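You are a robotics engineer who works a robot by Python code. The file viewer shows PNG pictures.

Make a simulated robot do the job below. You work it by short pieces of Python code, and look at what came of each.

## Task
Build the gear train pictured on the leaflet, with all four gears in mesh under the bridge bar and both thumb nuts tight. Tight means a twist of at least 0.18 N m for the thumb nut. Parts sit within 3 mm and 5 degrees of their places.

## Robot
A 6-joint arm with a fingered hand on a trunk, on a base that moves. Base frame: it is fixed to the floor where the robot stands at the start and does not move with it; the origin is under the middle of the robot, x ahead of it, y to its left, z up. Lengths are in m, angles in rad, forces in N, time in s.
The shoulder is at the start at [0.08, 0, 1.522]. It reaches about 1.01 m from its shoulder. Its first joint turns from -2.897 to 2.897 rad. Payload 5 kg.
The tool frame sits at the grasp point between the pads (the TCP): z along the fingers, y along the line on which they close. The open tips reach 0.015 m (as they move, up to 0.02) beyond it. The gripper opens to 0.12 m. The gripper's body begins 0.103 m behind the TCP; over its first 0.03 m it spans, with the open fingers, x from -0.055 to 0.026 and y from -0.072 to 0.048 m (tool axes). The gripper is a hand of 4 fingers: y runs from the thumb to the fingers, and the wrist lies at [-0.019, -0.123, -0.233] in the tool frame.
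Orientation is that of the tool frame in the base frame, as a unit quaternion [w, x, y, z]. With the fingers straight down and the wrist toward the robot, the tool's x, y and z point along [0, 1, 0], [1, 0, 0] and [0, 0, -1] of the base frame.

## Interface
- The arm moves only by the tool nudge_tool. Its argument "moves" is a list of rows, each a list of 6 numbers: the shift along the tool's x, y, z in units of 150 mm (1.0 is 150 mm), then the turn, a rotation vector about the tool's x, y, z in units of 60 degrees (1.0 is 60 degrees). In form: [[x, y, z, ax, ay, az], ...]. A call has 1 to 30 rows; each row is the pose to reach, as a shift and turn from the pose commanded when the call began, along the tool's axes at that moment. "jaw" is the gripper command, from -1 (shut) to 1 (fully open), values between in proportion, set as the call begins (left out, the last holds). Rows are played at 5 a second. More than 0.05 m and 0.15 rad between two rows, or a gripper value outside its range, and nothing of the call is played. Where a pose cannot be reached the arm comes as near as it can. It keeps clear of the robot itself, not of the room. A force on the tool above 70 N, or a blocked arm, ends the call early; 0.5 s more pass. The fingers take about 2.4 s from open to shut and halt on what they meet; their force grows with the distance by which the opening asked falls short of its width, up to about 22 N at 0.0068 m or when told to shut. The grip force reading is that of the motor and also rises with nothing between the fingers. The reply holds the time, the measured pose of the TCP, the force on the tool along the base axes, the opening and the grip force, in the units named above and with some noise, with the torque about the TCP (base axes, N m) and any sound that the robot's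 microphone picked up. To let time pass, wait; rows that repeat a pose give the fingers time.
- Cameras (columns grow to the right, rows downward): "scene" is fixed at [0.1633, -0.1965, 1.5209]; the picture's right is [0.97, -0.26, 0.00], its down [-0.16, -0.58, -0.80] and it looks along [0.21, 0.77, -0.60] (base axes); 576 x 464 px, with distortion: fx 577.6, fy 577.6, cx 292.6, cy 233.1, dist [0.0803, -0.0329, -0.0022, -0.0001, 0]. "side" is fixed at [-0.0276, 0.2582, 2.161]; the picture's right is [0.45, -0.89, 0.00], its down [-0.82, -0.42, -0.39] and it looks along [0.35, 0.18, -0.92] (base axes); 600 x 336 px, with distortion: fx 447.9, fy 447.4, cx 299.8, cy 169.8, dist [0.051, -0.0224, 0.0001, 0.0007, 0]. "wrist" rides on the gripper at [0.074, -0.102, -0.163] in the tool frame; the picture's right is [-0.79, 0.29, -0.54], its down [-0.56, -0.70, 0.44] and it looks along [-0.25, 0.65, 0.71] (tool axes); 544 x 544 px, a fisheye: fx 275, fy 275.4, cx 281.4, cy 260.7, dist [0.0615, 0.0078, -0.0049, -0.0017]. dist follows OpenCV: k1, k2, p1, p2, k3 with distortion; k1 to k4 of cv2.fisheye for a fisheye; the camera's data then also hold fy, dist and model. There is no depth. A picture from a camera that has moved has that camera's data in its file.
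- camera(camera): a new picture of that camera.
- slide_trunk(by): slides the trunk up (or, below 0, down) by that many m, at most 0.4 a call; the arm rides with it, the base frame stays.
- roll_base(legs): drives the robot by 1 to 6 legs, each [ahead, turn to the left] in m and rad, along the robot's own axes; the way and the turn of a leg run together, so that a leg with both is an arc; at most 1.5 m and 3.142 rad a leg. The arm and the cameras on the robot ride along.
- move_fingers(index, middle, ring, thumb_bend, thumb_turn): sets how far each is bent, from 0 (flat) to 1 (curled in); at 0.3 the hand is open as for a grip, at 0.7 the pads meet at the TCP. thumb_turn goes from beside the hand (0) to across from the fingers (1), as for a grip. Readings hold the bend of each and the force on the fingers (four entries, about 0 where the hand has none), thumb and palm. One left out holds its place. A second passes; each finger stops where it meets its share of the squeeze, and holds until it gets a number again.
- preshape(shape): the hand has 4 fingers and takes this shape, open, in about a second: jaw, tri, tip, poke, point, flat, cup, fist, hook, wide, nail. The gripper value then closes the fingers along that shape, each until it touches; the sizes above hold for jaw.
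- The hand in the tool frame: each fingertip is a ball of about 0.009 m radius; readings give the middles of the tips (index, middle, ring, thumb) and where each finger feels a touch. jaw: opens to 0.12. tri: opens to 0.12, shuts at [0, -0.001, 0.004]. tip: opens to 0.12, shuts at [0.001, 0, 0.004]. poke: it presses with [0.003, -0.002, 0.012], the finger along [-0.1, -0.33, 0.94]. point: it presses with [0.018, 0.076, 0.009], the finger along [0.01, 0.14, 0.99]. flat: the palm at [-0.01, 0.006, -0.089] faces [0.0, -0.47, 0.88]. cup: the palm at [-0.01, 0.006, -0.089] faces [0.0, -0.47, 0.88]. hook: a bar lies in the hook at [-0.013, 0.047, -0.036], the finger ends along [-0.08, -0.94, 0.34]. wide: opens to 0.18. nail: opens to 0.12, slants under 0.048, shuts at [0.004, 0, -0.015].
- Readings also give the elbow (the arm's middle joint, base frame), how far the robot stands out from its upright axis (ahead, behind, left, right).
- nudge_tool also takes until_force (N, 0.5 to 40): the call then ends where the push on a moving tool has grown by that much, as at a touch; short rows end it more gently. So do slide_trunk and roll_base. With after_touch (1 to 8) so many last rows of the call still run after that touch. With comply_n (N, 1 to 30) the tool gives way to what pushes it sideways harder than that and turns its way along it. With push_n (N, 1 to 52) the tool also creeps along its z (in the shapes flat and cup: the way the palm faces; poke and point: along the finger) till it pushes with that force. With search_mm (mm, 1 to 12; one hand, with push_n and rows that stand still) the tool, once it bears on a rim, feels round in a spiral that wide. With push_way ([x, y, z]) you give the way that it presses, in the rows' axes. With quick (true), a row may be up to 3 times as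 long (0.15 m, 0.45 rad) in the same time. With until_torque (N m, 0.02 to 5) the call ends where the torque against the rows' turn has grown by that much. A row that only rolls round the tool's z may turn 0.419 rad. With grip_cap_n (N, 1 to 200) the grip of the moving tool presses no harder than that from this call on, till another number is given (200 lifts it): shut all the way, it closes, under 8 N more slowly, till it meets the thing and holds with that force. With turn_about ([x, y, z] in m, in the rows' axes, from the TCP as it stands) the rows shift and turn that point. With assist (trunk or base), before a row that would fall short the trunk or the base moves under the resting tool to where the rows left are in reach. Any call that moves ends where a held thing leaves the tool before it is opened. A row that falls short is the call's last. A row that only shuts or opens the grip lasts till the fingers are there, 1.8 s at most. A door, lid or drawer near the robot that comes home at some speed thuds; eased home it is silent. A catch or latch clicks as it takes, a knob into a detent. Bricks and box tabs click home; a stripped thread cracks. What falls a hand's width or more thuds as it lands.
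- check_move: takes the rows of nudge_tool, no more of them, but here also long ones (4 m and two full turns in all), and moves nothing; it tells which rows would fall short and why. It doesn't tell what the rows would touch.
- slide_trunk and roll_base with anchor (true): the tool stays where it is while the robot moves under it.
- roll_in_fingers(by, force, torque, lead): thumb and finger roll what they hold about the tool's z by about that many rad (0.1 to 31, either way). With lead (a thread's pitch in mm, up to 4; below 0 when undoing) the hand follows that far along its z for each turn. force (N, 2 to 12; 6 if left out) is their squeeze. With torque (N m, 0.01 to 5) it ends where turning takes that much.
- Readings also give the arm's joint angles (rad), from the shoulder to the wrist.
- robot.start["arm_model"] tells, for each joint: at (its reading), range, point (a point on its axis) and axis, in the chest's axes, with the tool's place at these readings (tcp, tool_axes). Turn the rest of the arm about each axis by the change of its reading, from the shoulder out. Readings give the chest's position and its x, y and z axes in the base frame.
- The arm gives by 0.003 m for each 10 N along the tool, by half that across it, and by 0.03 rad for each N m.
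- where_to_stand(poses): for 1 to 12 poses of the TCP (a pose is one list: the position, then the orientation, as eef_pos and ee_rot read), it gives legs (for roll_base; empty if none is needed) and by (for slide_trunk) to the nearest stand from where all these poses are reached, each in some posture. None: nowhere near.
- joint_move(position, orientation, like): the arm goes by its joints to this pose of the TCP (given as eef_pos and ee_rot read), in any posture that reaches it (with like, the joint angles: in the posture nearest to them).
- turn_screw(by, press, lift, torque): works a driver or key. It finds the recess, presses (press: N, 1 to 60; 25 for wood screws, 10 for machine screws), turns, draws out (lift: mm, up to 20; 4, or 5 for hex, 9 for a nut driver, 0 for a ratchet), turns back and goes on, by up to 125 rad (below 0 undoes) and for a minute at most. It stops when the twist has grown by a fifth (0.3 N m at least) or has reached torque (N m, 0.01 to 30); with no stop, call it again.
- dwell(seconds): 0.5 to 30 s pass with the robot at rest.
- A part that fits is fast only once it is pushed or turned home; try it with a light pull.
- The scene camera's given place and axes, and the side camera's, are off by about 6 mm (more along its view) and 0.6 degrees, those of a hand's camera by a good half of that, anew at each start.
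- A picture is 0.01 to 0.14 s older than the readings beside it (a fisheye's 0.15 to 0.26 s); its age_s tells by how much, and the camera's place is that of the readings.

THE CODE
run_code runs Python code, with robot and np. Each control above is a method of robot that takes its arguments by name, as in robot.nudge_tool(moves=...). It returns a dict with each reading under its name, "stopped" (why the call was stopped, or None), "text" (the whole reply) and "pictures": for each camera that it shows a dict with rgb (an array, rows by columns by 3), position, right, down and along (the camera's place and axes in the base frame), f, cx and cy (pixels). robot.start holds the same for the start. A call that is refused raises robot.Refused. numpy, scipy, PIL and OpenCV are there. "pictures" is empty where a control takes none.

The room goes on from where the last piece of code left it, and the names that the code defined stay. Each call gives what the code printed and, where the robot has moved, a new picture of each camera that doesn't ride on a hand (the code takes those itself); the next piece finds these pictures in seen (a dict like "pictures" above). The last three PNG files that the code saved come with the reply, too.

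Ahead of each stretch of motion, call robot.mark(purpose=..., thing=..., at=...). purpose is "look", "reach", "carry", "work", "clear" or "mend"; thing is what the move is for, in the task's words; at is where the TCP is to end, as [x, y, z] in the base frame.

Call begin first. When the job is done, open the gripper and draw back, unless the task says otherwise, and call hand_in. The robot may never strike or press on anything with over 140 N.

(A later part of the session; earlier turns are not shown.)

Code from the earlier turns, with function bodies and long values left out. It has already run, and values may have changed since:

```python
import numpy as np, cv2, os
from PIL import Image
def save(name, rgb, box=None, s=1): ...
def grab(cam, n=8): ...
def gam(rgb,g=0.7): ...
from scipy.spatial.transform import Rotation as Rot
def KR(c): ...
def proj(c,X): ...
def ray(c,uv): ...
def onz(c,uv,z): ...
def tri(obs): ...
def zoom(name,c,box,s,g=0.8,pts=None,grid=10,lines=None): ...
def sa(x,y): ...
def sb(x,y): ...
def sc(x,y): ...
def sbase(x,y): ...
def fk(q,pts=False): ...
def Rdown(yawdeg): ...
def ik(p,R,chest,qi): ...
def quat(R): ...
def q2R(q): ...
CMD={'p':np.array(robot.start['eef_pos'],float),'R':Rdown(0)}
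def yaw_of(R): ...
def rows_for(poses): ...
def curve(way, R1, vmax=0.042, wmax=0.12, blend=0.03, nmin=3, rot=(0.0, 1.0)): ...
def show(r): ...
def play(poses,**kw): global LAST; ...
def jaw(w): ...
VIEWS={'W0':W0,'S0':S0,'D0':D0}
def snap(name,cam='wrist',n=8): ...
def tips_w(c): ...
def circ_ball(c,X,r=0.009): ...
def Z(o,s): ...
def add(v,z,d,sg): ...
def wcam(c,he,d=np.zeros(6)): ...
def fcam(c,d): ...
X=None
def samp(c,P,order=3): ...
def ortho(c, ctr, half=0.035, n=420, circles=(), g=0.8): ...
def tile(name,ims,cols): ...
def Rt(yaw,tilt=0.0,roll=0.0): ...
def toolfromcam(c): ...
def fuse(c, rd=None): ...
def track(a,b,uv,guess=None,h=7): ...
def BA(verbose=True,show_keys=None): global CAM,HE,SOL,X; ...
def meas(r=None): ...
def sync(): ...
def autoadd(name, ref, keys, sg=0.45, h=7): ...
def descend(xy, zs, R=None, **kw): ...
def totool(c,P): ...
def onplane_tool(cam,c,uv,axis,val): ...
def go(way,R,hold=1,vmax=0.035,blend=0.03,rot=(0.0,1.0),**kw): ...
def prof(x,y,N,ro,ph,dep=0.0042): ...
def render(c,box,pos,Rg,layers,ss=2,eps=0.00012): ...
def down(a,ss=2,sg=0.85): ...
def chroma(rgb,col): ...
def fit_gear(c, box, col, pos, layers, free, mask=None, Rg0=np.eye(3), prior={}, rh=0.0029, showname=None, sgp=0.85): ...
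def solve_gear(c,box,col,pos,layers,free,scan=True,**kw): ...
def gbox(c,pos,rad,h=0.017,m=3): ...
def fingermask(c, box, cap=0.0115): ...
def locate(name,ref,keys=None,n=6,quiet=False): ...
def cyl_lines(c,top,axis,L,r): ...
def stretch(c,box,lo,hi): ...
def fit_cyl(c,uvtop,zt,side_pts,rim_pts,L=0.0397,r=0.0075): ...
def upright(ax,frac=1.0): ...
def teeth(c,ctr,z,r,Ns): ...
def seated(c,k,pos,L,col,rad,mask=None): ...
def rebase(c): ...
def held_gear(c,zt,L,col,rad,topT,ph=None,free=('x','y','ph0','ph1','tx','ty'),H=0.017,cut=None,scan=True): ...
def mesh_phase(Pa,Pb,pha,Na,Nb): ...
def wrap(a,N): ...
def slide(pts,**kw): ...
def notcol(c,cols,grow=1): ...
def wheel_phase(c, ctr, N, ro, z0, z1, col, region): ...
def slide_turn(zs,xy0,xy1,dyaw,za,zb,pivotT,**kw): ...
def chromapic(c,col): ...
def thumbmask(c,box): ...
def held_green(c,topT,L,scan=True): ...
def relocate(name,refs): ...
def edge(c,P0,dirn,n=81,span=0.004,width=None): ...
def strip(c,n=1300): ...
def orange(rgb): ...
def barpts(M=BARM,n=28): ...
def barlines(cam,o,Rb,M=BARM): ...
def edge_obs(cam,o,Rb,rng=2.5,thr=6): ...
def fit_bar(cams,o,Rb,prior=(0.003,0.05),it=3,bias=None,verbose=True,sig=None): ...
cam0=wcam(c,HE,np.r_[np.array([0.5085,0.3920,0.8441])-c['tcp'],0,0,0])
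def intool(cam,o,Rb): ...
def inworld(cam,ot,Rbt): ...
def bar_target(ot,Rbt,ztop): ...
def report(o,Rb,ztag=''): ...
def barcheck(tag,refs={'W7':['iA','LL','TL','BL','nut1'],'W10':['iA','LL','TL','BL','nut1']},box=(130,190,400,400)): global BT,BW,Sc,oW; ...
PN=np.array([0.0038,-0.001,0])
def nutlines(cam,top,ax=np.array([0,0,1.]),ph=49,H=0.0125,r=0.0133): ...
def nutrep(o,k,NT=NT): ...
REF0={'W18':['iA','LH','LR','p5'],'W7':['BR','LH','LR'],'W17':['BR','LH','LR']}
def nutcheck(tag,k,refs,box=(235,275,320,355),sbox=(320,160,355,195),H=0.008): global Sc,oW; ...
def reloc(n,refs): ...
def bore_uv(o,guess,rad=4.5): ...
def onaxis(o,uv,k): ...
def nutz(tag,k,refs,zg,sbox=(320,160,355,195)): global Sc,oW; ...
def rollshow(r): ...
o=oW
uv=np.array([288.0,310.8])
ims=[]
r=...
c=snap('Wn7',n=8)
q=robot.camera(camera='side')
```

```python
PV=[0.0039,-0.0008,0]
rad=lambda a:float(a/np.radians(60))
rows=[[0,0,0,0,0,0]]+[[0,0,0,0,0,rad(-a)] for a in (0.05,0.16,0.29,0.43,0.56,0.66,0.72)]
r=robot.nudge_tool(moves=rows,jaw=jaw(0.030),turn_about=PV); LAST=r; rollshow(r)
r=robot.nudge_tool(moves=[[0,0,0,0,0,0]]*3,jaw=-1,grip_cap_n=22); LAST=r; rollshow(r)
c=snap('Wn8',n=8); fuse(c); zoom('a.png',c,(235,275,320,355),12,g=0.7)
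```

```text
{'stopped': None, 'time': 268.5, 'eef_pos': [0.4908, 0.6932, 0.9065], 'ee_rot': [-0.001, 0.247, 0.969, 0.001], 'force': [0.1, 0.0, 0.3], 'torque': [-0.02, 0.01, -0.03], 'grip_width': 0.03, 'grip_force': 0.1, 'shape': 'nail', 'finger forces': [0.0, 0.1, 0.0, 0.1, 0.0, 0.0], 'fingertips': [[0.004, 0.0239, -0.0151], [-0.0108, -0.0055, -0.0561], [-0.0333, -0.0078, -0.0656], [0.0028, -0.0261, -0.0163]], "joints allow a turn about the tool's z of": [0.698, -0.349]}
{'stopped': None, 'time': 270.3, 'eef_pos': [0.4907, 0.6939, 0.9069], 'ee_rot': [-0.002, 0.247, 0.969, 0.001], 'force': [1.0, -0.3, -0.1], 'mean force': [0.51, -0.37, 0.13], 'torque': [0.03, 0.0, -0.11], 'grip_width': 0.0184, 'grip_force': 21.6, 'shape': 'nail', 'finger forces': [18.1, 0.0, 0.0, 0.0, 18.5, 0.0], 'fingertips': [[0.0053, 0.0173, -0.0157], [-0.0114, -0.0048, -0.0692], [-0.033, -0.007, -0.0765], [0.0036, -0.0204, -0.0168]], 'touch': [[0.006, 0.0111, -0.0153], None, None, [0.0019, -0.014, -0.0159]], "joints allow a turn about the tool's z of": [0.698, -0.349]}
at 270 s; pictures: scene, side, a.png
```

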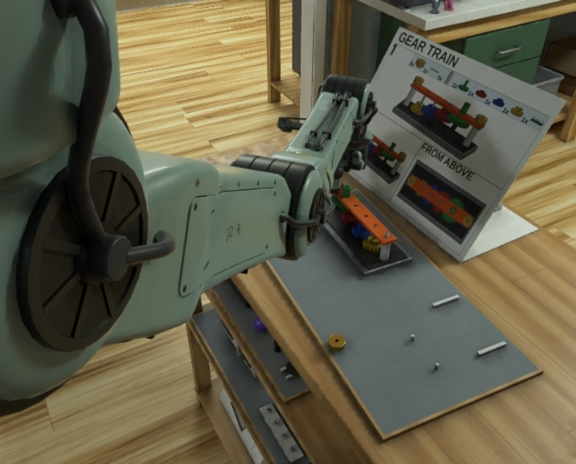

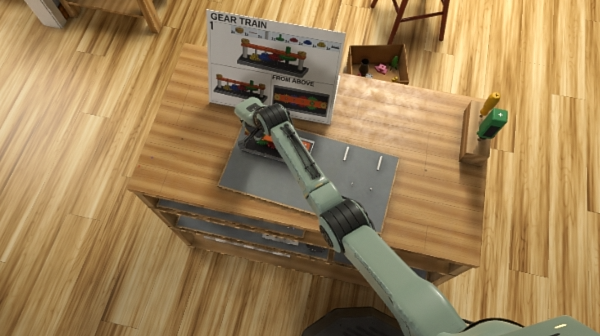

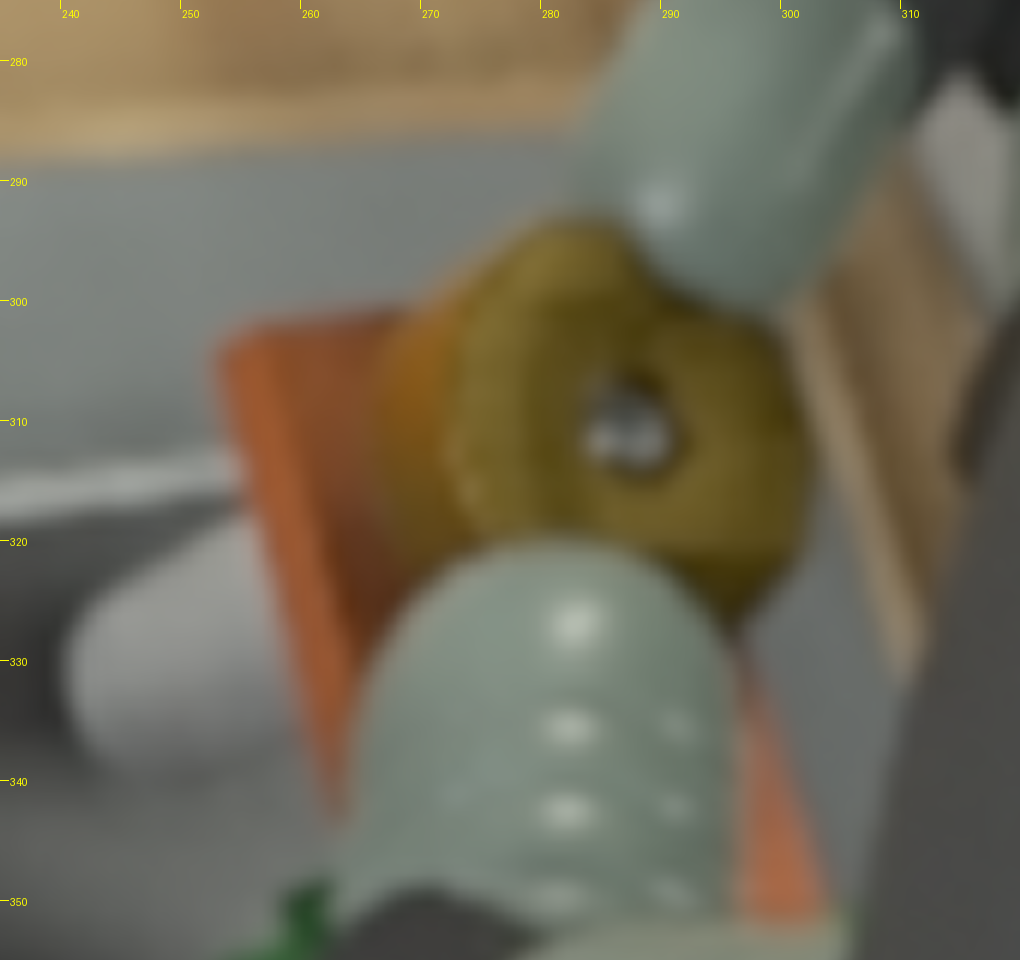

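```python
rows=[[0,0,0,0,0,rad(a)] for a in np.arange(1,29)*0.0245]
r=robot.nudge_tool(moves=rows,until_torque=0.35,turn_about=PV); LAST=r; rollshow(r)
R=meas()[1]; print('yaw',np.degrees(np.arctan2(R[1,1],R[0,1])))
c=snap('Wn9',n=8); fuse(c); zoom('a.png',c,(235,275,320,355),12,g=0.7)
```

```text
{'stopped': None, 'time': 277.8, 'eef_pos': [0.4885, 0.6918, 0.9058], 'ee_rot': [-0.001, 0.553, 0.833, 0.001], 'force': [0.3, 1.0, -0.6], 'torque': [0.01, 0.0, 0.26], 'grip_width': 0.0185, 'grip_force': 22.2, 'shape': 'nail', 'finger forces': [22.2, 0.0, 0.1, 0.0, 19.8, 0.0], 'fingertips': [[0.0043, 0.0166, -0.0149], [-0.0109, -0.0017, -0.0691], [-0.0323, -0.005, -0.0784], [0.0021, -0.02, -0.0176]], 'touch': [[0.0024, 0.011, -0.015], None, None, [0.0041, -0.0134, -0.0172]], "joints allow a turn about the tool's z of": [0.0, -1.047]}
yaw 22.842328052515906
at 278 s; pictures: scene, side, a.png
```

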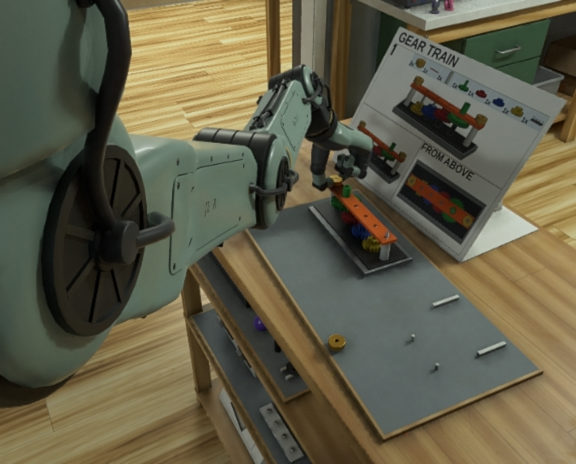

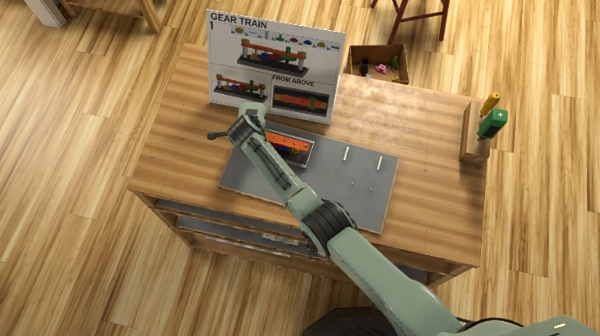

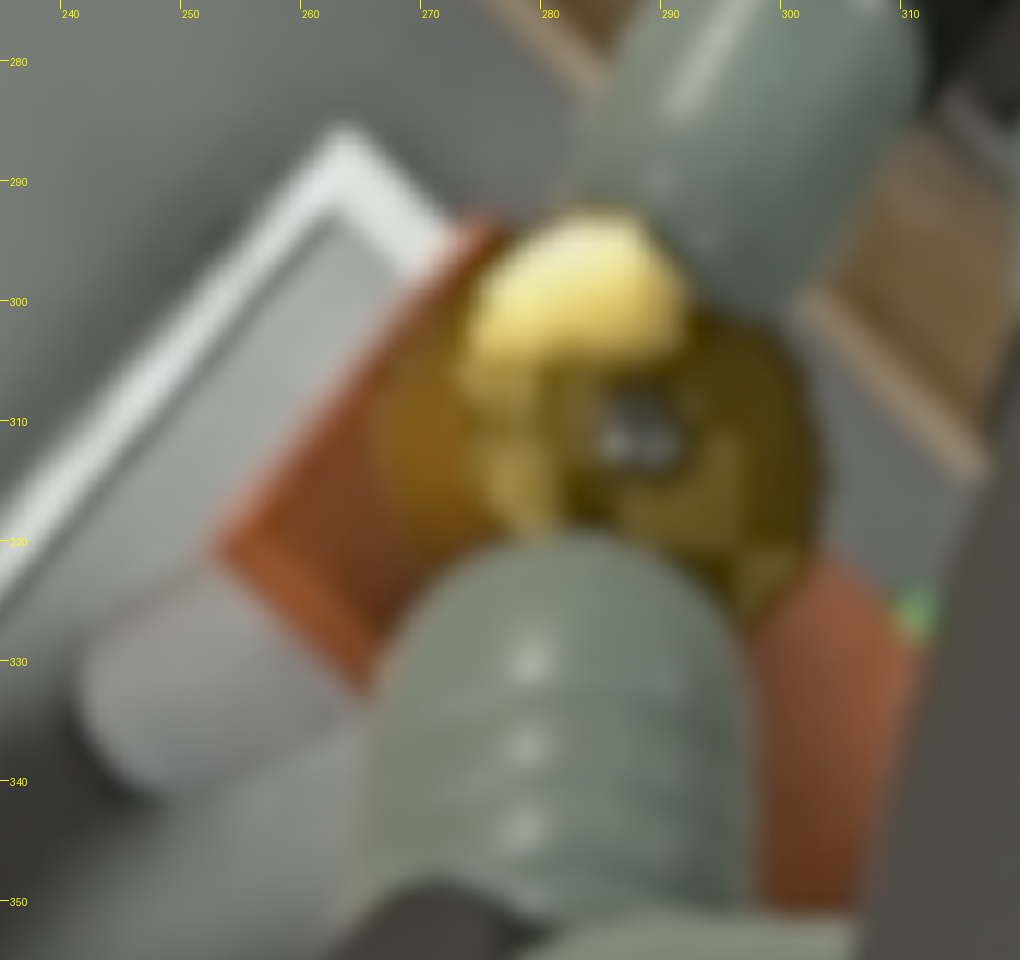

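```python
for i in range(2):
    r=robot.dwell(seconds=0.5); LAST=r; print(r['torque'],r['force'],r.get('mean force'),r['finger forces'],r.get('touch'))
print(r['text'])
```

```text
[0.0, 0.0, 0.27] [0.5, 1.2, -0.7] [0.71, 1.65, 0.18] [22.1, 0.1, 0.1, 0.0, 19.7, 0.1] [[0.0024, 0.0111, -0.0149], None, None, [0.0037, -0.0128, -0.017]]
[0.01, 0.02, 0.23] [0.2, 2.1, -0.1] [0.66, 1.72, 0.17] [22.2, 0.1, 0.0, 0.0, 19.7, 0.0] [[0.0032, 0.0115, -0.0149], None, None, [0.004, -0.013, -0.0167]]
time: 278.8
eef_pos: [0.4885, 0.6917, 0.9058]
ee_rot: [-0.001, 0.553, 0.833, 0.0]
force: [0.2, 2.1, -0.1]
mean force: [0.66, 1.72, 0.17]
torque: [0.01, 0.02, 0.23]
grip_width: 0.0185
grip_force: 22.5
shape: nail
bend: [0.73, 1.0, 1.0, 0.48, 1.0]
finger forces: [22.2, 0.1, 0.0, 0.0, 19.7, 0.0]
fingertips: [[0.0043, 0.0166, -0.0149], [-0.0109, -0.0017, -0.0691], [-0.0323, -0.005, -0.0784], [0.0021, -0.02, -0.0176]]
touch: [[0.0032, 0.0115, -0.0149], -, -, [0.004, -0.013, -0.0167]]
joint angles: [-1.119, 0.965, 0.0, 0.567, -0.469, -1.065, 0.852]
elbow: [0.2367, 0.3225, 1.1884]
trunk travel left (down, up): [-0.671, 0.169]
robot x, y, heading: [-0.0007, 0.0024, 0.003]
stands out: [0.554, 0.296, 0.737, 0.338]
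chest position: [-0.0006, 0.0009, 1.3912]
chest axes: [[1.0, 0.0, -0.0002], [0.0, 1.0, -0.0006], [0.0002, 0.0006, 1.0]]
at 279 s; pictures: scene, side
```

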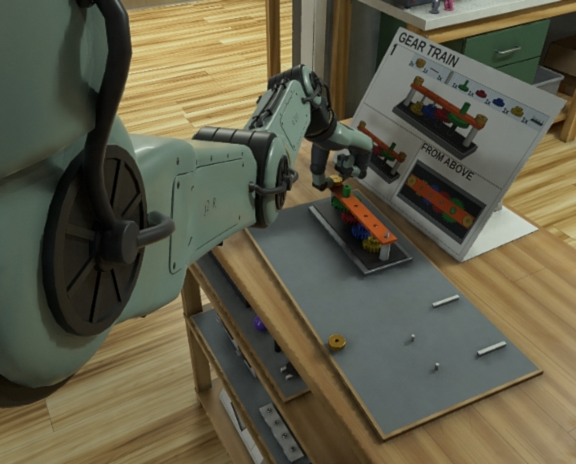

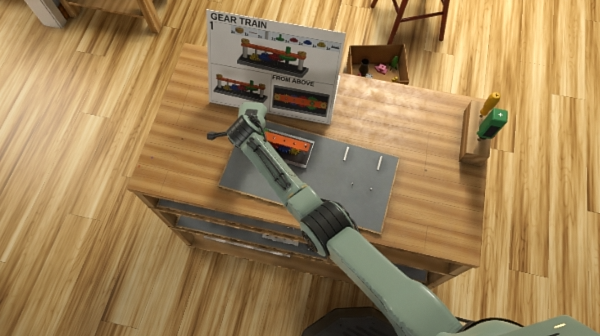

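```python
CMD['p'],CMD['R']=meas(); CMD['R']=Rot.from_rotvec([0,0,-0.0075]).as_matrix()@CMD['R']
p=CMD['p'].copy()
robot.mark(purpose='clear',thing='thumb nut',at=[0.488,0.692,0.932])
r=play([(p,CMD['R']),(p+[0,0,0.004],CMD['R']),(p+[0,0,0.014],CMD['R']),(p+[0,0,0.026],CMD['R'])],jaw=jaw(0.038))
Rn=Rt(48); tn=X['nut2']-Rn@PN-[0.0008,0.0002,0]; tn[2]=0.850
robot.mark(purpose='reach',thing='thumb nut',at=[float(tn[0]),float(tn[1]),0.844])
r=go([[p[0]-0.012,p[1]-0.012,0.952],[tn[0],tn[1],0.905],tn],Rn,hold=2,vmax=0.04,blend=0.035,rot=(0.05,0.8))
c=snap('Wm0',n=8); fuse(c); VIEWS['Sm0']=grab('scene',10)
cam=wcam(c,HE); ks=[k for k in X if k[0] in 'LTBicpn']; uv=proj(cam,np.array([X[k] for k in ks])); print(dict(zip(ks,np.round(uv).tolist())))
zoom('a.png',c,(0,0,544,544),2,pts=uv,grid=50)
zoom('b.png',VIEWS['Sm0'],(300,160,420,280),8)
o=relocate('Wm0',{'W17':['LL','LH','TL','LR'],'W7':['iA','LL','LH','TL'],'W10':['iA','LL','TL']})
print('nut2 in tool',np.round(totool(o,X['nut2']),4))
zoom('c.png',o,(245,265,325,365),10,lines=nutlines(o,X['nut2'],ph=48,H=0.008))
```

```text
t 281.0 stop: None | pos [0.4882, 0.6912, 0.9333] cmd [0.4885 0.6917 0.9318] yaw 22.43 z [ 6.0e-04  4.4e-03 -1.0e+00] F [-0.1, -0.8, 1.0] T [-0.01, -0.01, -0.03] w 0.0388 gf 0.0 ff [0.1, 0.0, 0.0, 0.1, 0.1, 0.0]
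t 284.2 stop: None | pos [0.38, 0.3528, 0.8502] cmd [0.3805 0.3528 0.85  ] yaw 47.80 z [-1.9e-03  7.0e-04 -1.0e+00] F [0.0, 0.3, 0.2] T [-0.02, 0.05, 0.02] w 0.0388 gf 0.1 ff [0.1, 0.1, 0.0, 0.0, 0.0, 0.0]
   >> mean force: [0.0, 0.11, -0.43]
{'BL': [330.0, 104.0], 'BR': [393.0, 185.0], 'LH': [395.0, 146.0], 'LL': [354.0, 96.0], 'LR': [408.0, 164.0], 'TL': [368.0, 79.0], 'TR': [434.0, 158.0], 'cA': [237.0, 66.0], 'cB': [312.0, 180.0], 'cC': [358.0, 180.0], 'cD': [284.0, 79.0], 'iA': [245.0, 66.0], 'iB': [319.0, 175.0], 'iC': [355.0, 176.0], 'iD': [284.0, 78.0], 'nut1': [292.0, 227.0], 'nut2': [285.0, 313.0], 'p0': [290.0, 46.0], 'p1': [301.0, 69.0], 'p2': [314.0, 86.0], 'p3': [328.0, 103.0], 'p4': [342.0, 121.0], 'p5': [366.0, 135.0]}
Wm0 seen [0.3799 0.3535 0.8516] [-0.1  0.5  1.2  1.1  0.5 -0.2] {'LL': 0.3, 'LH': 0.2, 'TL': 0.2, 'LR': 0.0, 'iA': 2.1}
nut2 in tool [[ 0.0024 -0.0004 -0.0103]]
at 284 s; pictures: scene, side, a.png, b.png, c.png
```

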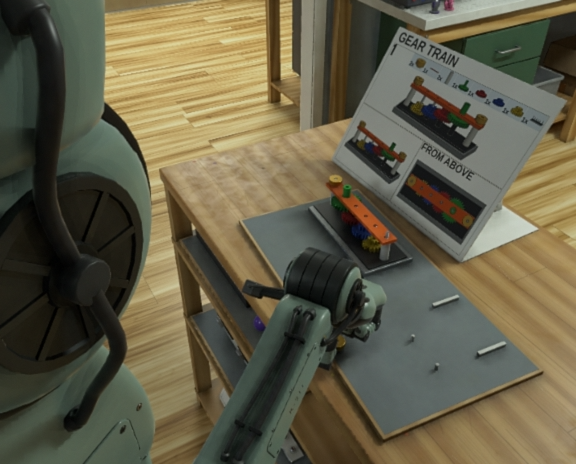

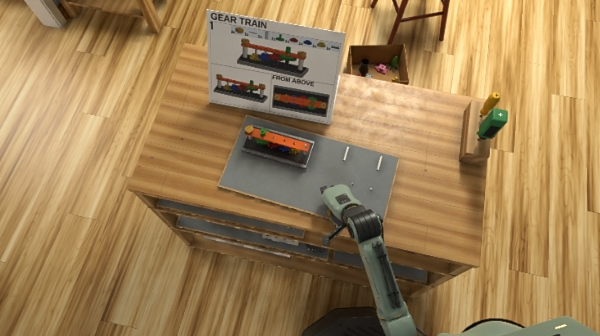

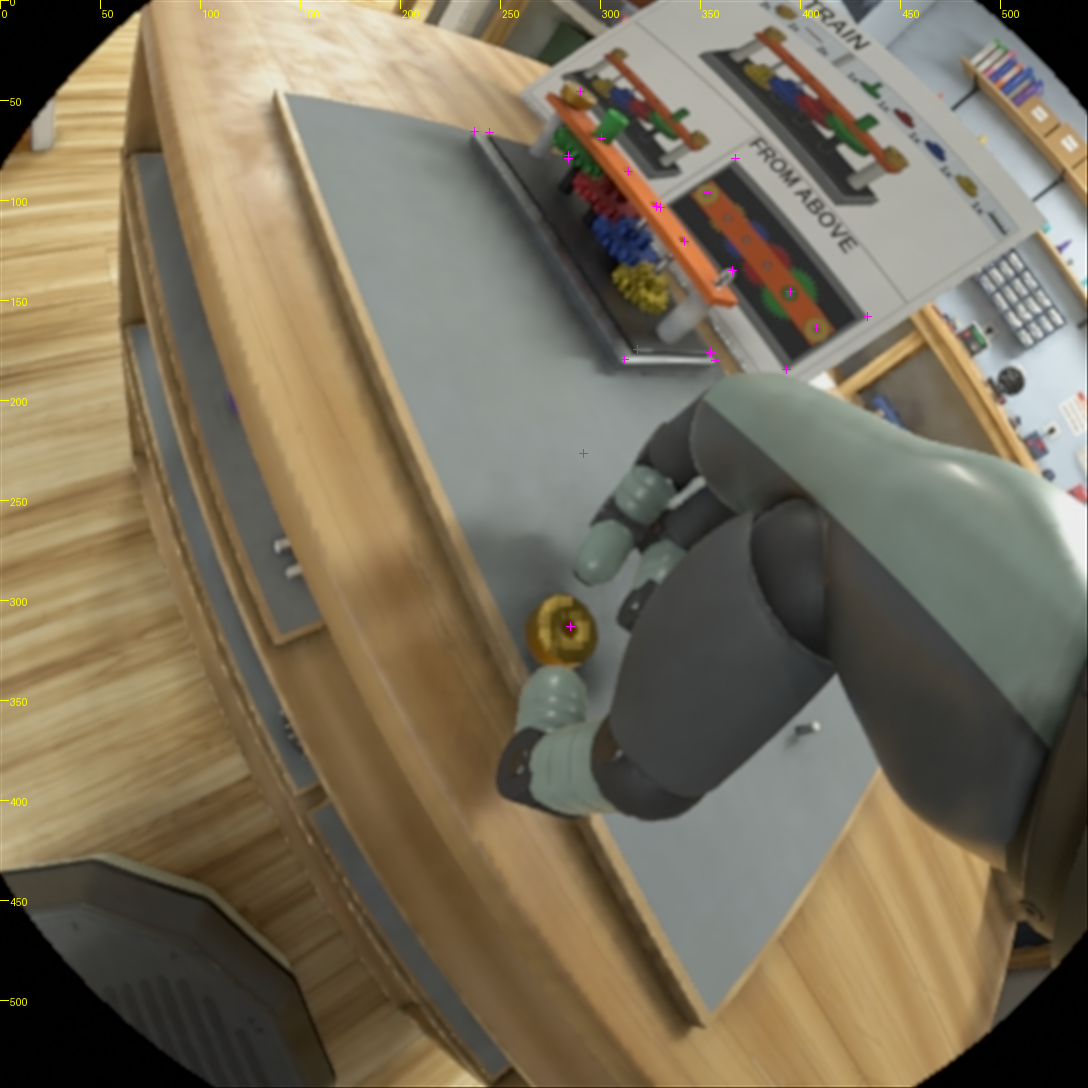

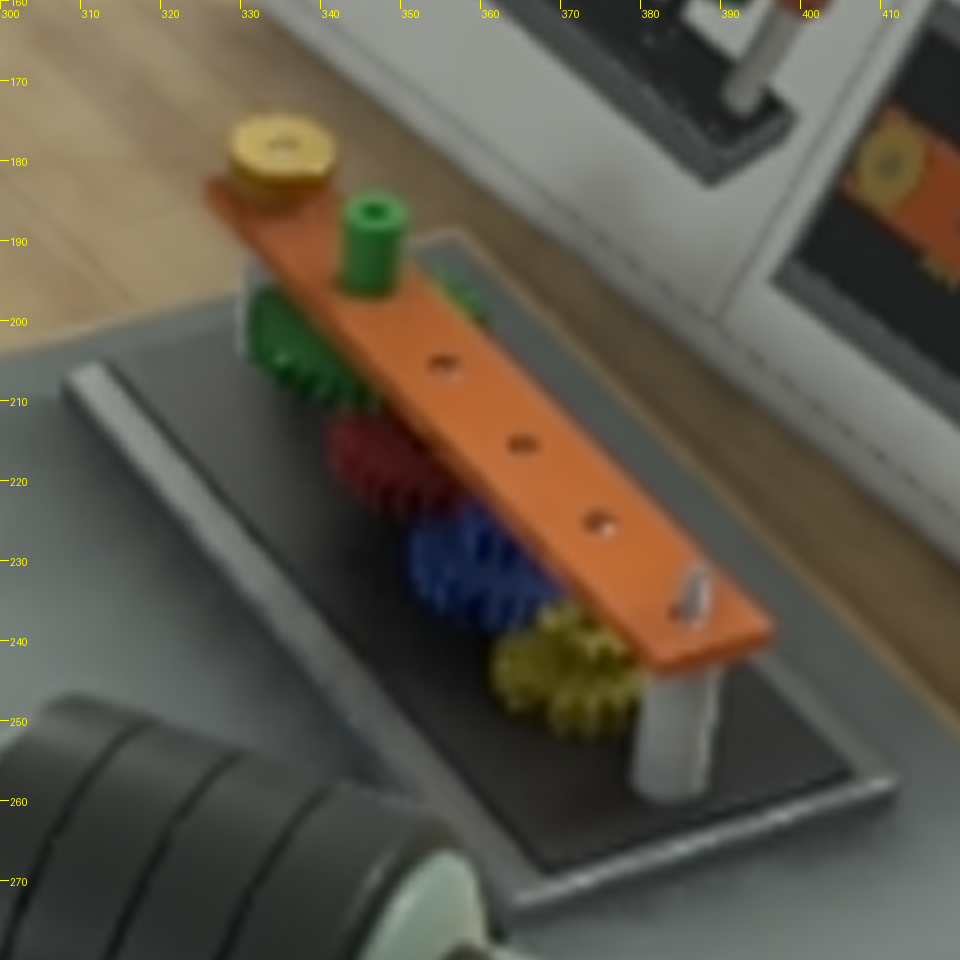

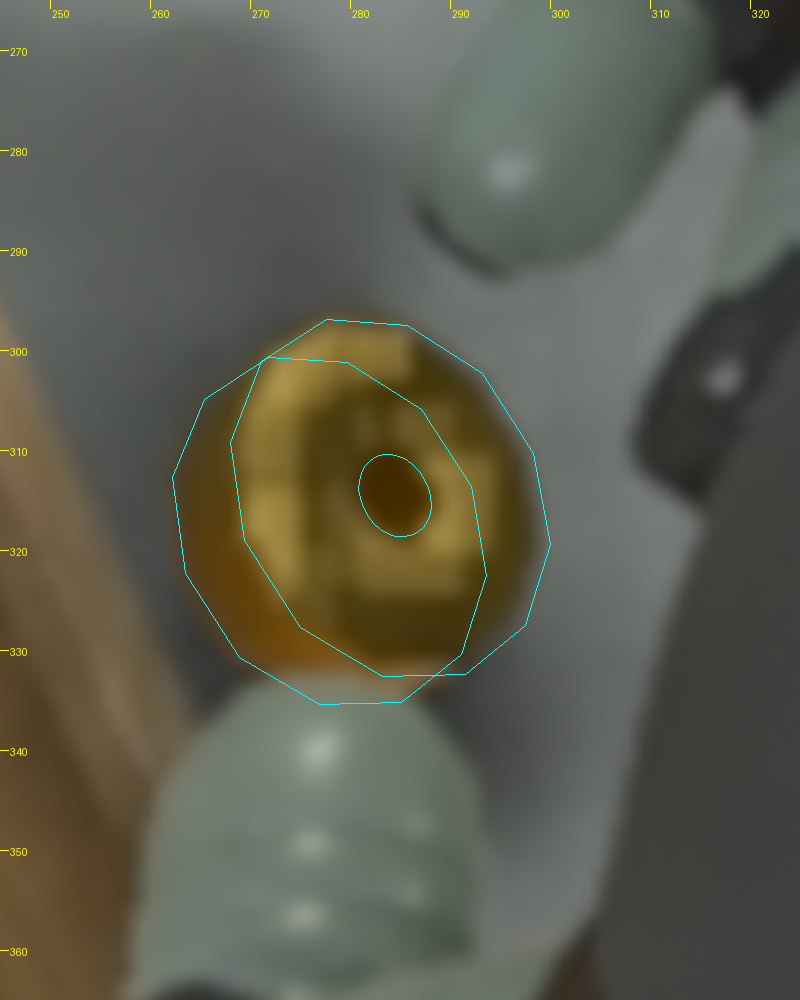

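```python
Om=o; On=reloc('Wn0',{'W17':['nut2','LL','LH','TL'],'W7':['iA','LL','LH','TL'],'W10':['iA','LL','TL']}); O2=reloc('Wn2',REF0)
ims=[]
for oo,b in ((Om,(330,480,380,530)),(Om,(125,35,175,85)),(O2,(0,335,50,385))):
    zoom('t.png',oo,b,8,g=0.9); ims.append(np.array(Image.open('t.png')))
Image.fromarray(np.hstack(ims)).save('a.png')
ctr=np.array([0.362,0.345,0.8492])
Image.fromarray(np.hstack([ortho(v,ctr,half=0.04,n=400) for v in (Om,On,cam0)])).save('b.png')
Sm=fcam(VIEWS['Sm0'],SOL.x[6:12]); zoom('c.png',Sm,(350,390,430,450),12)
print(np.round(tips_w(Om),4))
```

```text
[[0.3964 0.3764 0.8665]
 [0.3848 0.3427 0.9073]
 [0.3984 0.3246 0.916 ]
 [0.3577 0.3327 0.8687]]
at 284 s; pictures: a.png, b.png, c.png
```

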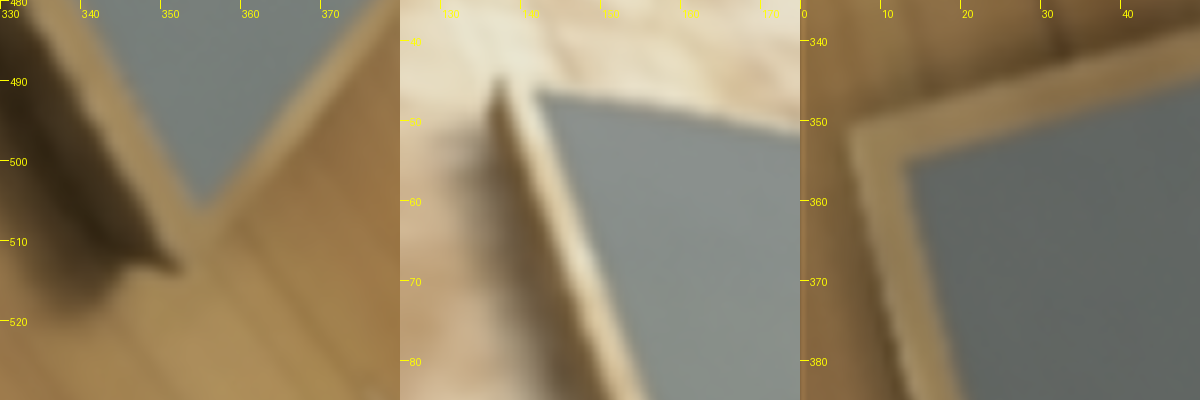

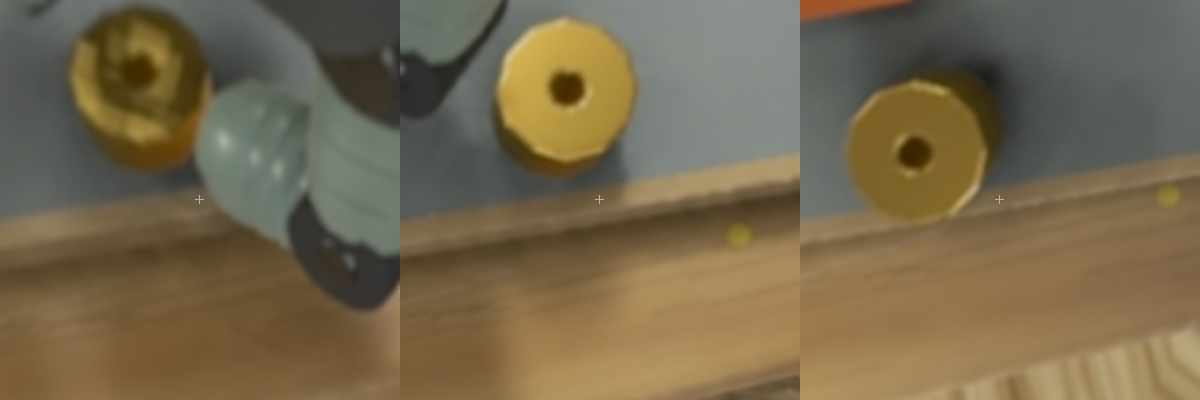

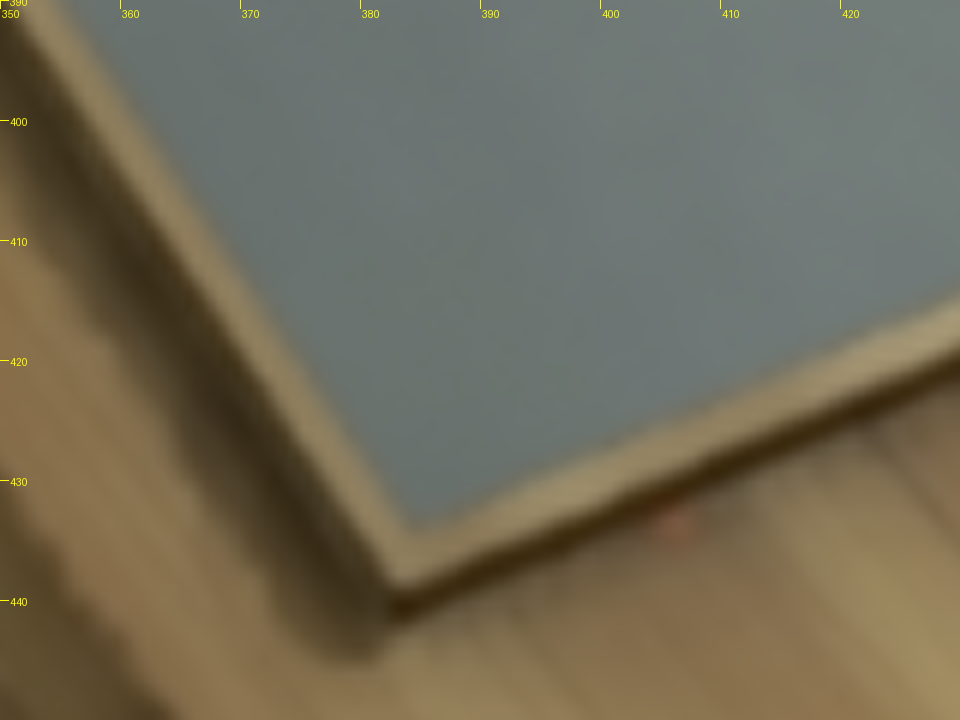

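```python
p=CMD['p'].copy(); xy=p[:2]+(CMD['R']@np.array([-0.0012,0.0005,0]))[:2]
r=descend(xy,[0.848,0.8463,0.845,0.8439,0.843,0.8422],until_force=2)
r=play([(CMD['p'],CMD['R'])]*5,jaw=-1,grip_cap_n=8,push_n=2)
print({k:r[k] for k in ['grip_width','grip_force','finger forces','fingertips','touch']})
c=snap('Wm1',n=8); fuse(c)
o=relocate('Wm1',{'W17':['LL','LH','TL','LR'],'W7':['LL','LH','TL','cB','cC'],'W10':['LL','TL']})
print('nut2 in tool',np.round(totool(o,X['nut2']),4))
uv=bore_uv(o,proj(o,X['nut2'])[0]); print(uv,np.round(onplane_tool(o,o,uv,2,-0.0181),4))
zoom('a.png',o,(245,265,325,365),10,lines=nutlines(o,X['nut2'],H=0.008,ph=48),pts=uv)
```

```text
t 285.8 stop: None | pos [0.3805, 0.3528, 0.8435] cmd [0.3818 0.3524 0.8422] yaw 47.80 z [-1.9e-03  7.0e-04 -1.0e+00] F [-0.8, -0.9, -0.1] T [-0.03, -0.03, 0.03] w 0.0391 gf 0.1 ff [0.7, 0.0, 0.1, 0.0, 0.0, 0.0]
   >> touch: [[0.0079, 0.0228, -0.0061], -, -, -]
t 288.3 stop: None | pos [0.3806, 0.3526, 0.8433] cmd [0.3818 0.3524 0.8422] yaw 47.80 z [-0.0011  0.0026 -1.    ] F [0.1, 0.5, 2.7] T [0.03, 0.01, 0.01] w 0.0206 gf 8.1 ff [8.9, 0.0, 0.1, 0.0, 7.2, 0.1]
   >> mean force: [-0.14, 0.09, 2.22]
   >> touch: [[0.0056, 0.0122, -0.0123], -, -, [0.0059, -0.0139, -0.0171]]
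{'grip_width': 0.0206, 'grip_force': 8.1, 'finger forces': [8.9, 0.0, 0.1, 0.0, 7.2, 0.1], 'fingertips': [[0.0037, 0.018, -0.0146], [-0.0108, -0.0035, -0.0687], [-0.0319, -0.0064, -0.0781], [0.0032, -0.0212, -0.0174]], 'touch': [[0.0056, 0.0122, -0.0123], None, None, [0.0059, -0.0139, -0.0171]]}
Wm1 seen [0.3802 0.3534 0.8435] [-0.2  0.8  0.7 -0.1  0.2 -1.5] {'LL': 0.3, 'LH': 0.2, 'TL': 0.2, 'LR': 0.1, 'cB': 0.2, 'cC': 0.8}
nut2 in tool [[ 0.0027 -0.0005 -0.0183]]
[288.80245928 309.08745788] [ 0.0044  0.0001 -0.0181]
at 288 s; pictures: scene, side, a.png
```

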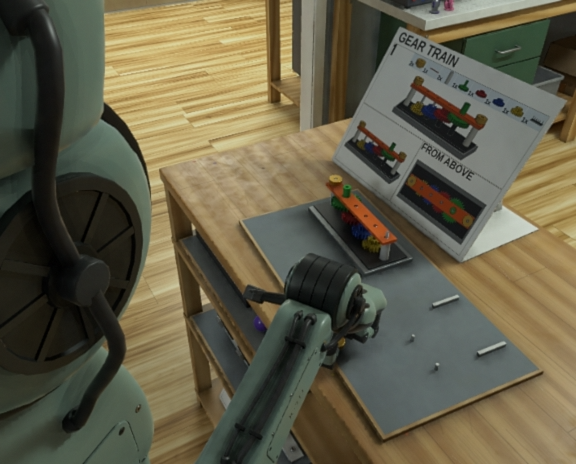

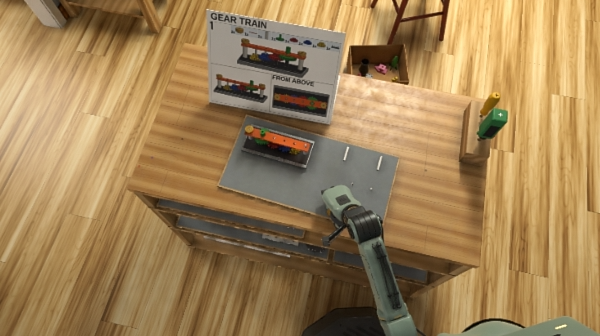

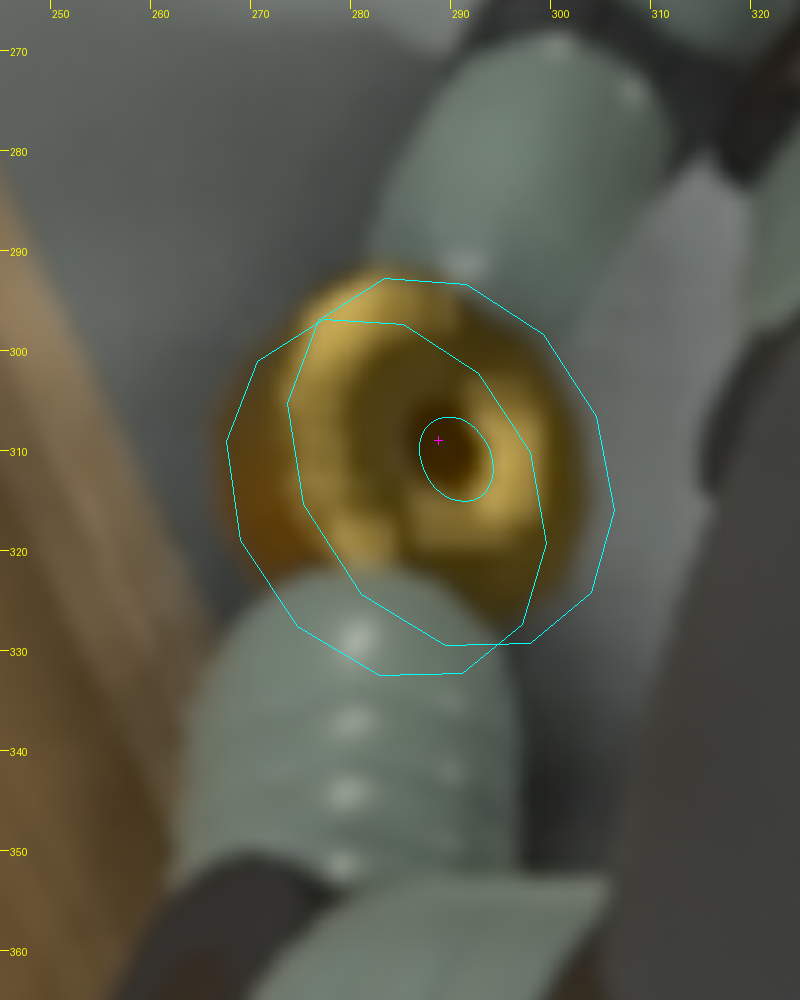

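```python
NT=np.array([0.0042,0.0,-0.0181])
CMD['p']=o['tcp'].copy()
p=CMD['p'].copy()
th=X['p5']-CMD['R']@np.r_[NT[:2],0]-[0.0008,0.0,0]; th[2]=0.9215
robot.mark(purpose='carry',thing='thumb nut',at=[float(th[0]),float(th[1]),0.91])
r=go([[p[0],p[1],0.895],[p[0]+0.06,p[1]+0.07,0.94],[th[0],th[1],0.942],th],CMD['R'],hold=3,vmax=0.032,blend=0.03)
print({k:r[k] for k in ['grip_width','grip_force','finger forces','fingertips','touch']})
c=snap('Wm2',n=8); fuse(c); VIEWS['Sm2']=grab('scene',10)
cam=wcam(c,HE); ks=[k for k in X if k[0] in 'LTBicp']; uv=proj(cam,np.array([X[k] for k in ks])); print(dict(zip(ks,np.round(uv).tolist())))
zoom('a.png',c,(0,0,544,544),2,pts=uv,grid=50)
zoom('b.png',VIEWS['Sm2'],(350,190,440,280),11)
zoom('c.png',cam,(245,265,325,365),10,lines=nutlines(cam,cam['tcp']+cam['R']@NT,H=0.008))
```

```text
t 291.2 stop: None | pos [0.5239, 0.5083, 0.92] cmd [0.5215 0.5104 0.9215] yaw 47.80 z [-4.5e-03 -4.0e-04 -1.0e+00] F [-0.1, 0.0, -0.7] T [0.02, 0.02, 0.0] w 0.0206 gf 3.7 ff [4.6, 0.0, 0.0, 0.0, 4.6, 0.0]
   >> mean force: [0.17, 0.14, -0.36]
   >> touch: [[0.0043, 0.0118, -0.0155], -, -, [0.0064, -0.014, -0.0165]]
{'grip_width': 0.0206, 'grip_force': 3.7, 'finger forces': [4.6, 0.0, 0.0, 0.0, 4.6, 0.0], 'fingertips': [[0.0051, 0.0194, -0.0151], [-0.0107, -0.0044, -0.0664], [-0.0333, -0.0068, -0.0749], [0.0033, -0.0207, -0.0169]], 'touch': [[0.0043, 0.0118, -0.0155], None, None, [0.0064, -0.014, -0.0165]]}
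{'BL': [271.0, 185.0], 'BR': [347.0, 307.0], 'LH': [354.0, 253.0], 'LL': [302.0, 174.0], 'LR': [371.0, 280.0], 'TL': [323.0, 147.0], 'TR': [407.0, 272.0], 'cA': [122.0, 164.0], 'cB': [197.0, 375.0], 'cC': [285.0, 331.0], 'cD': [202.0, 160.0], 'iA': [133.0, 163.0], 'iB': [207.0, 365.0], 'iC': [279.0, 330.0], 'iD': [200.0, 161.0], 'p0': [187.0, 129.0], 'p1': [198.0, 172.0], 'p2': [212.0, 206.0], 'p3': [228.0, 241.0], 'p4': [245.0, 277.0], 'p5': [274.0, 314.0]}
at 291 s; pictures: scene, side, a.png, b.png, c.png
```

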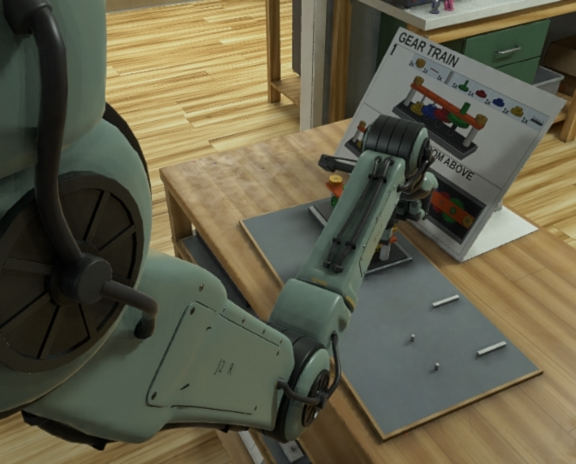

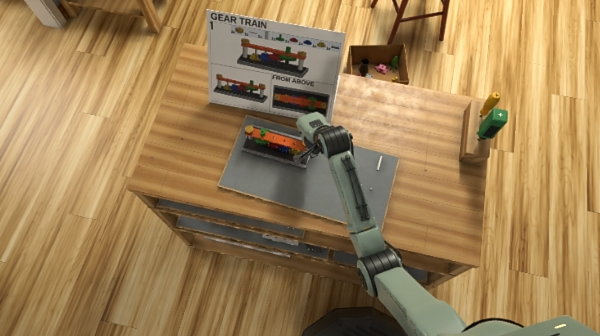

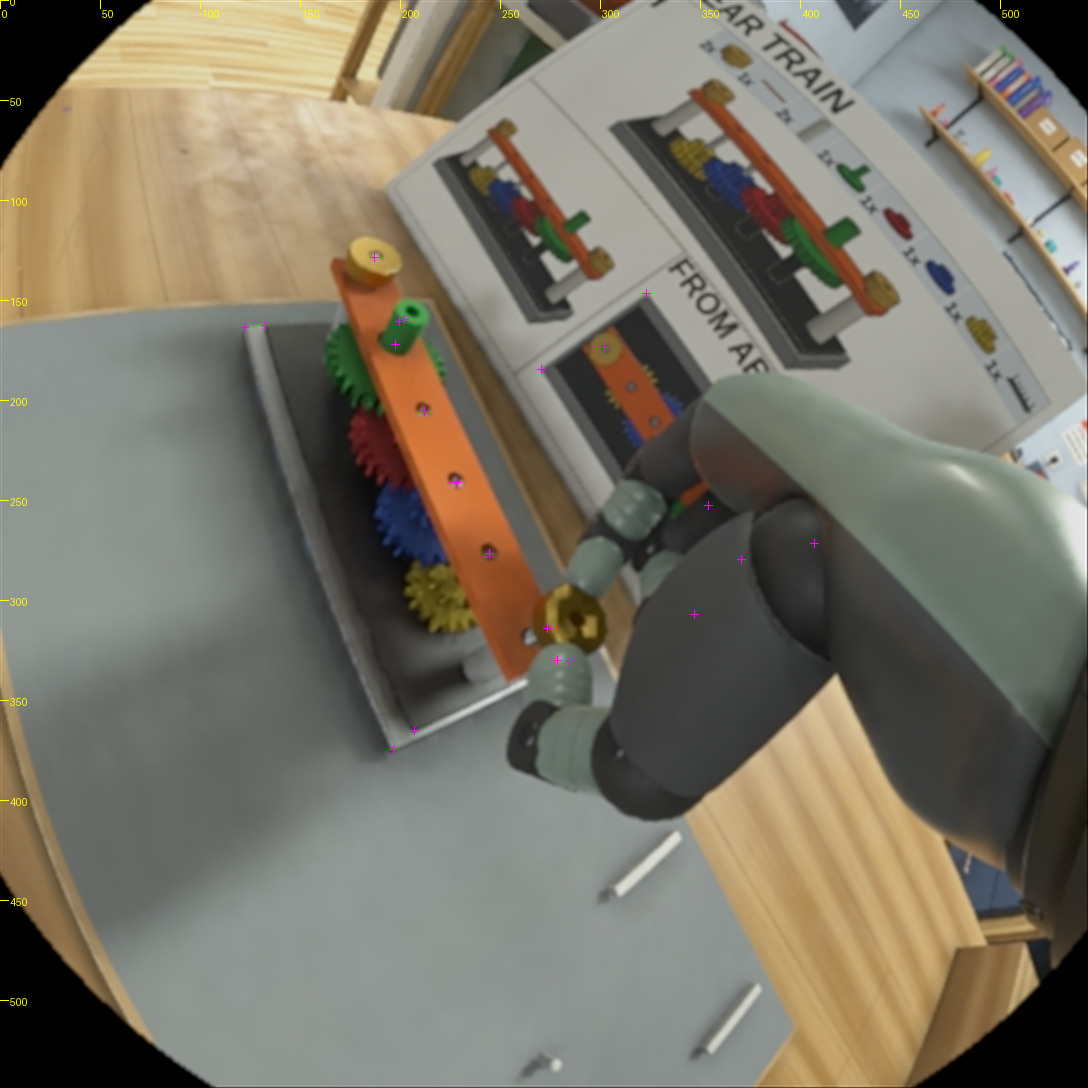

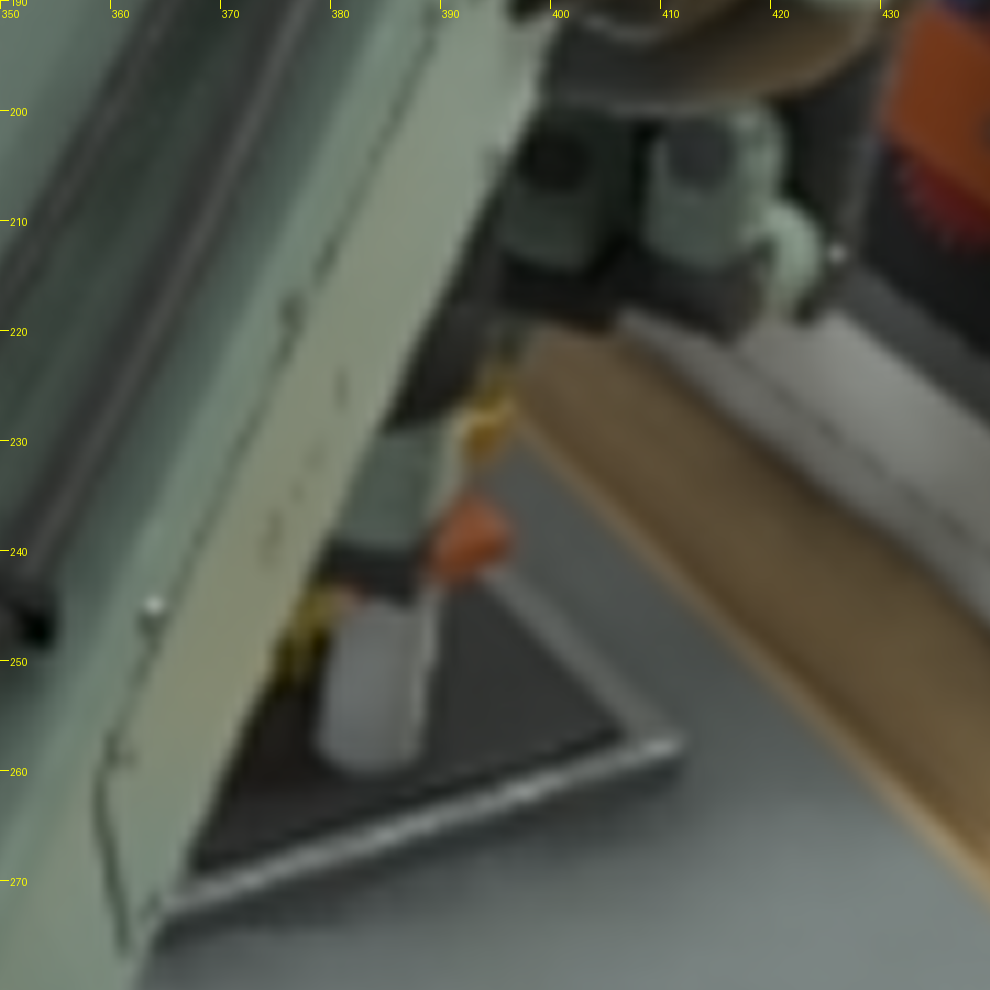

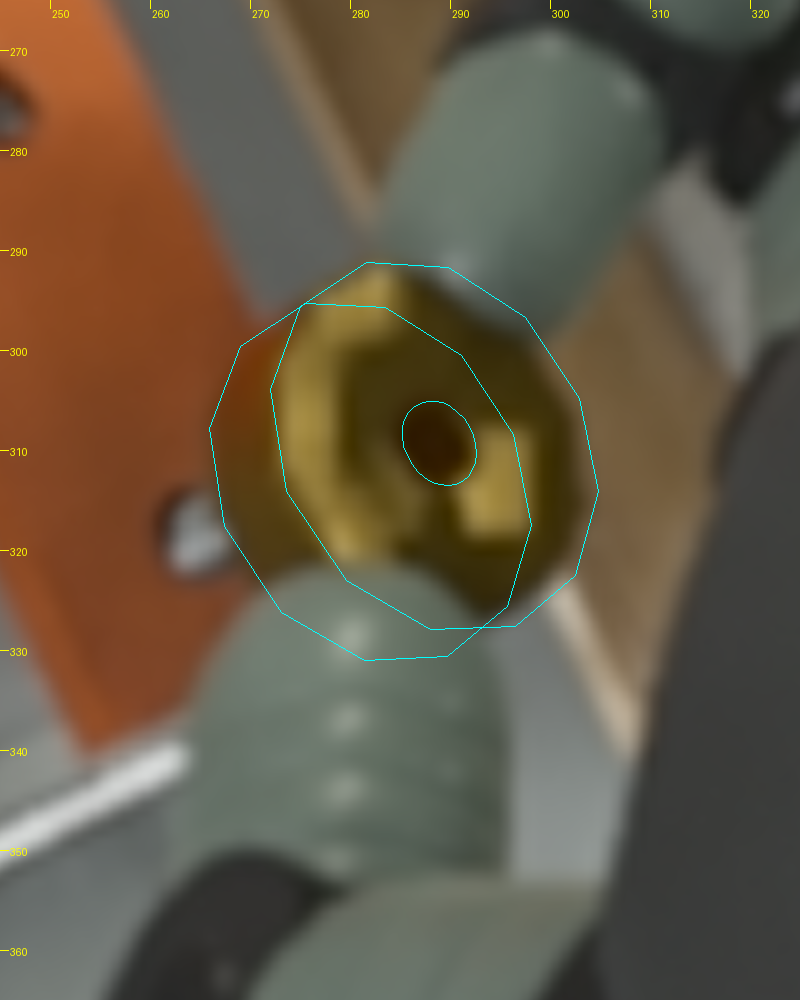

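```python
REF5={'W10':['iA','iB','LL','TL','BL'],'W7':['iA','iB','cB','LL','TL','BL'],'W17':['LL','TL','BL']}
o=relocate('Wm2',REF5)
uv=bore_uv(o,(288.4,309.3)); NT=onplane_tool(o,o,uv,2,-0.0179); print(uv,np.round(NT,4))
uv1=bore_uv(O2,(289.3,310.5)); print('nut1 the same way',uv1,np.round(onplane_tool(O2,O2,uv1,2,-0.0181),4))
nutrep(o,'p5',NT)
ims=[]
for oo,k in ((O2,'p0'),(o,'p5')):
    P0=np.array([np.r_[X[k][:2],z] for z in (0.911,0.9219)]); t=np.linspace(0,6.3,30)
    zoom('t.png',oo,(252,295,297,335),12,g=0.6,pts=proj(oo,P0),lines=[proj(oo,P0[0]+0.0025*np.c_[np.cos(t),np.sin(t),0*t])]); ims.append(np.array(Image.open('t.png')))
Image.fromarray(np.hstack(ims)).save('a.png')
zoom('b.png',o,(160,105,260,290),6,pts=proj(o,np.array([X['p%d'%i] for i in range(5)])))
```

```text
Wm2 seen [0.5241 0.5085 0.9199] [ 0.1  0.   0.  -0.2 -0.   1.1] {'iA': 0.4, 'iB': 0.2, 'LL': 0.3, 'TL': 0.1, 'BL': 0.2, 'cB': 0.5}
[287.98595859 308.96187385] [ 0.0049 -0.0001 -0.0179]
nut1 the same way [289.71300033 310.48613519] [ 0.0034 -0.0005 -0.0181]
nut top [0.5205 0.5117 0.9378] bottom [0.5204 0.5117 0.9252] stud-bore mm [-1.26  1.44 -3.19] z axis [-0.0048 -0.0013 -1.    ]
at 291 s; pictures: t.png, a.png, b.png
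```

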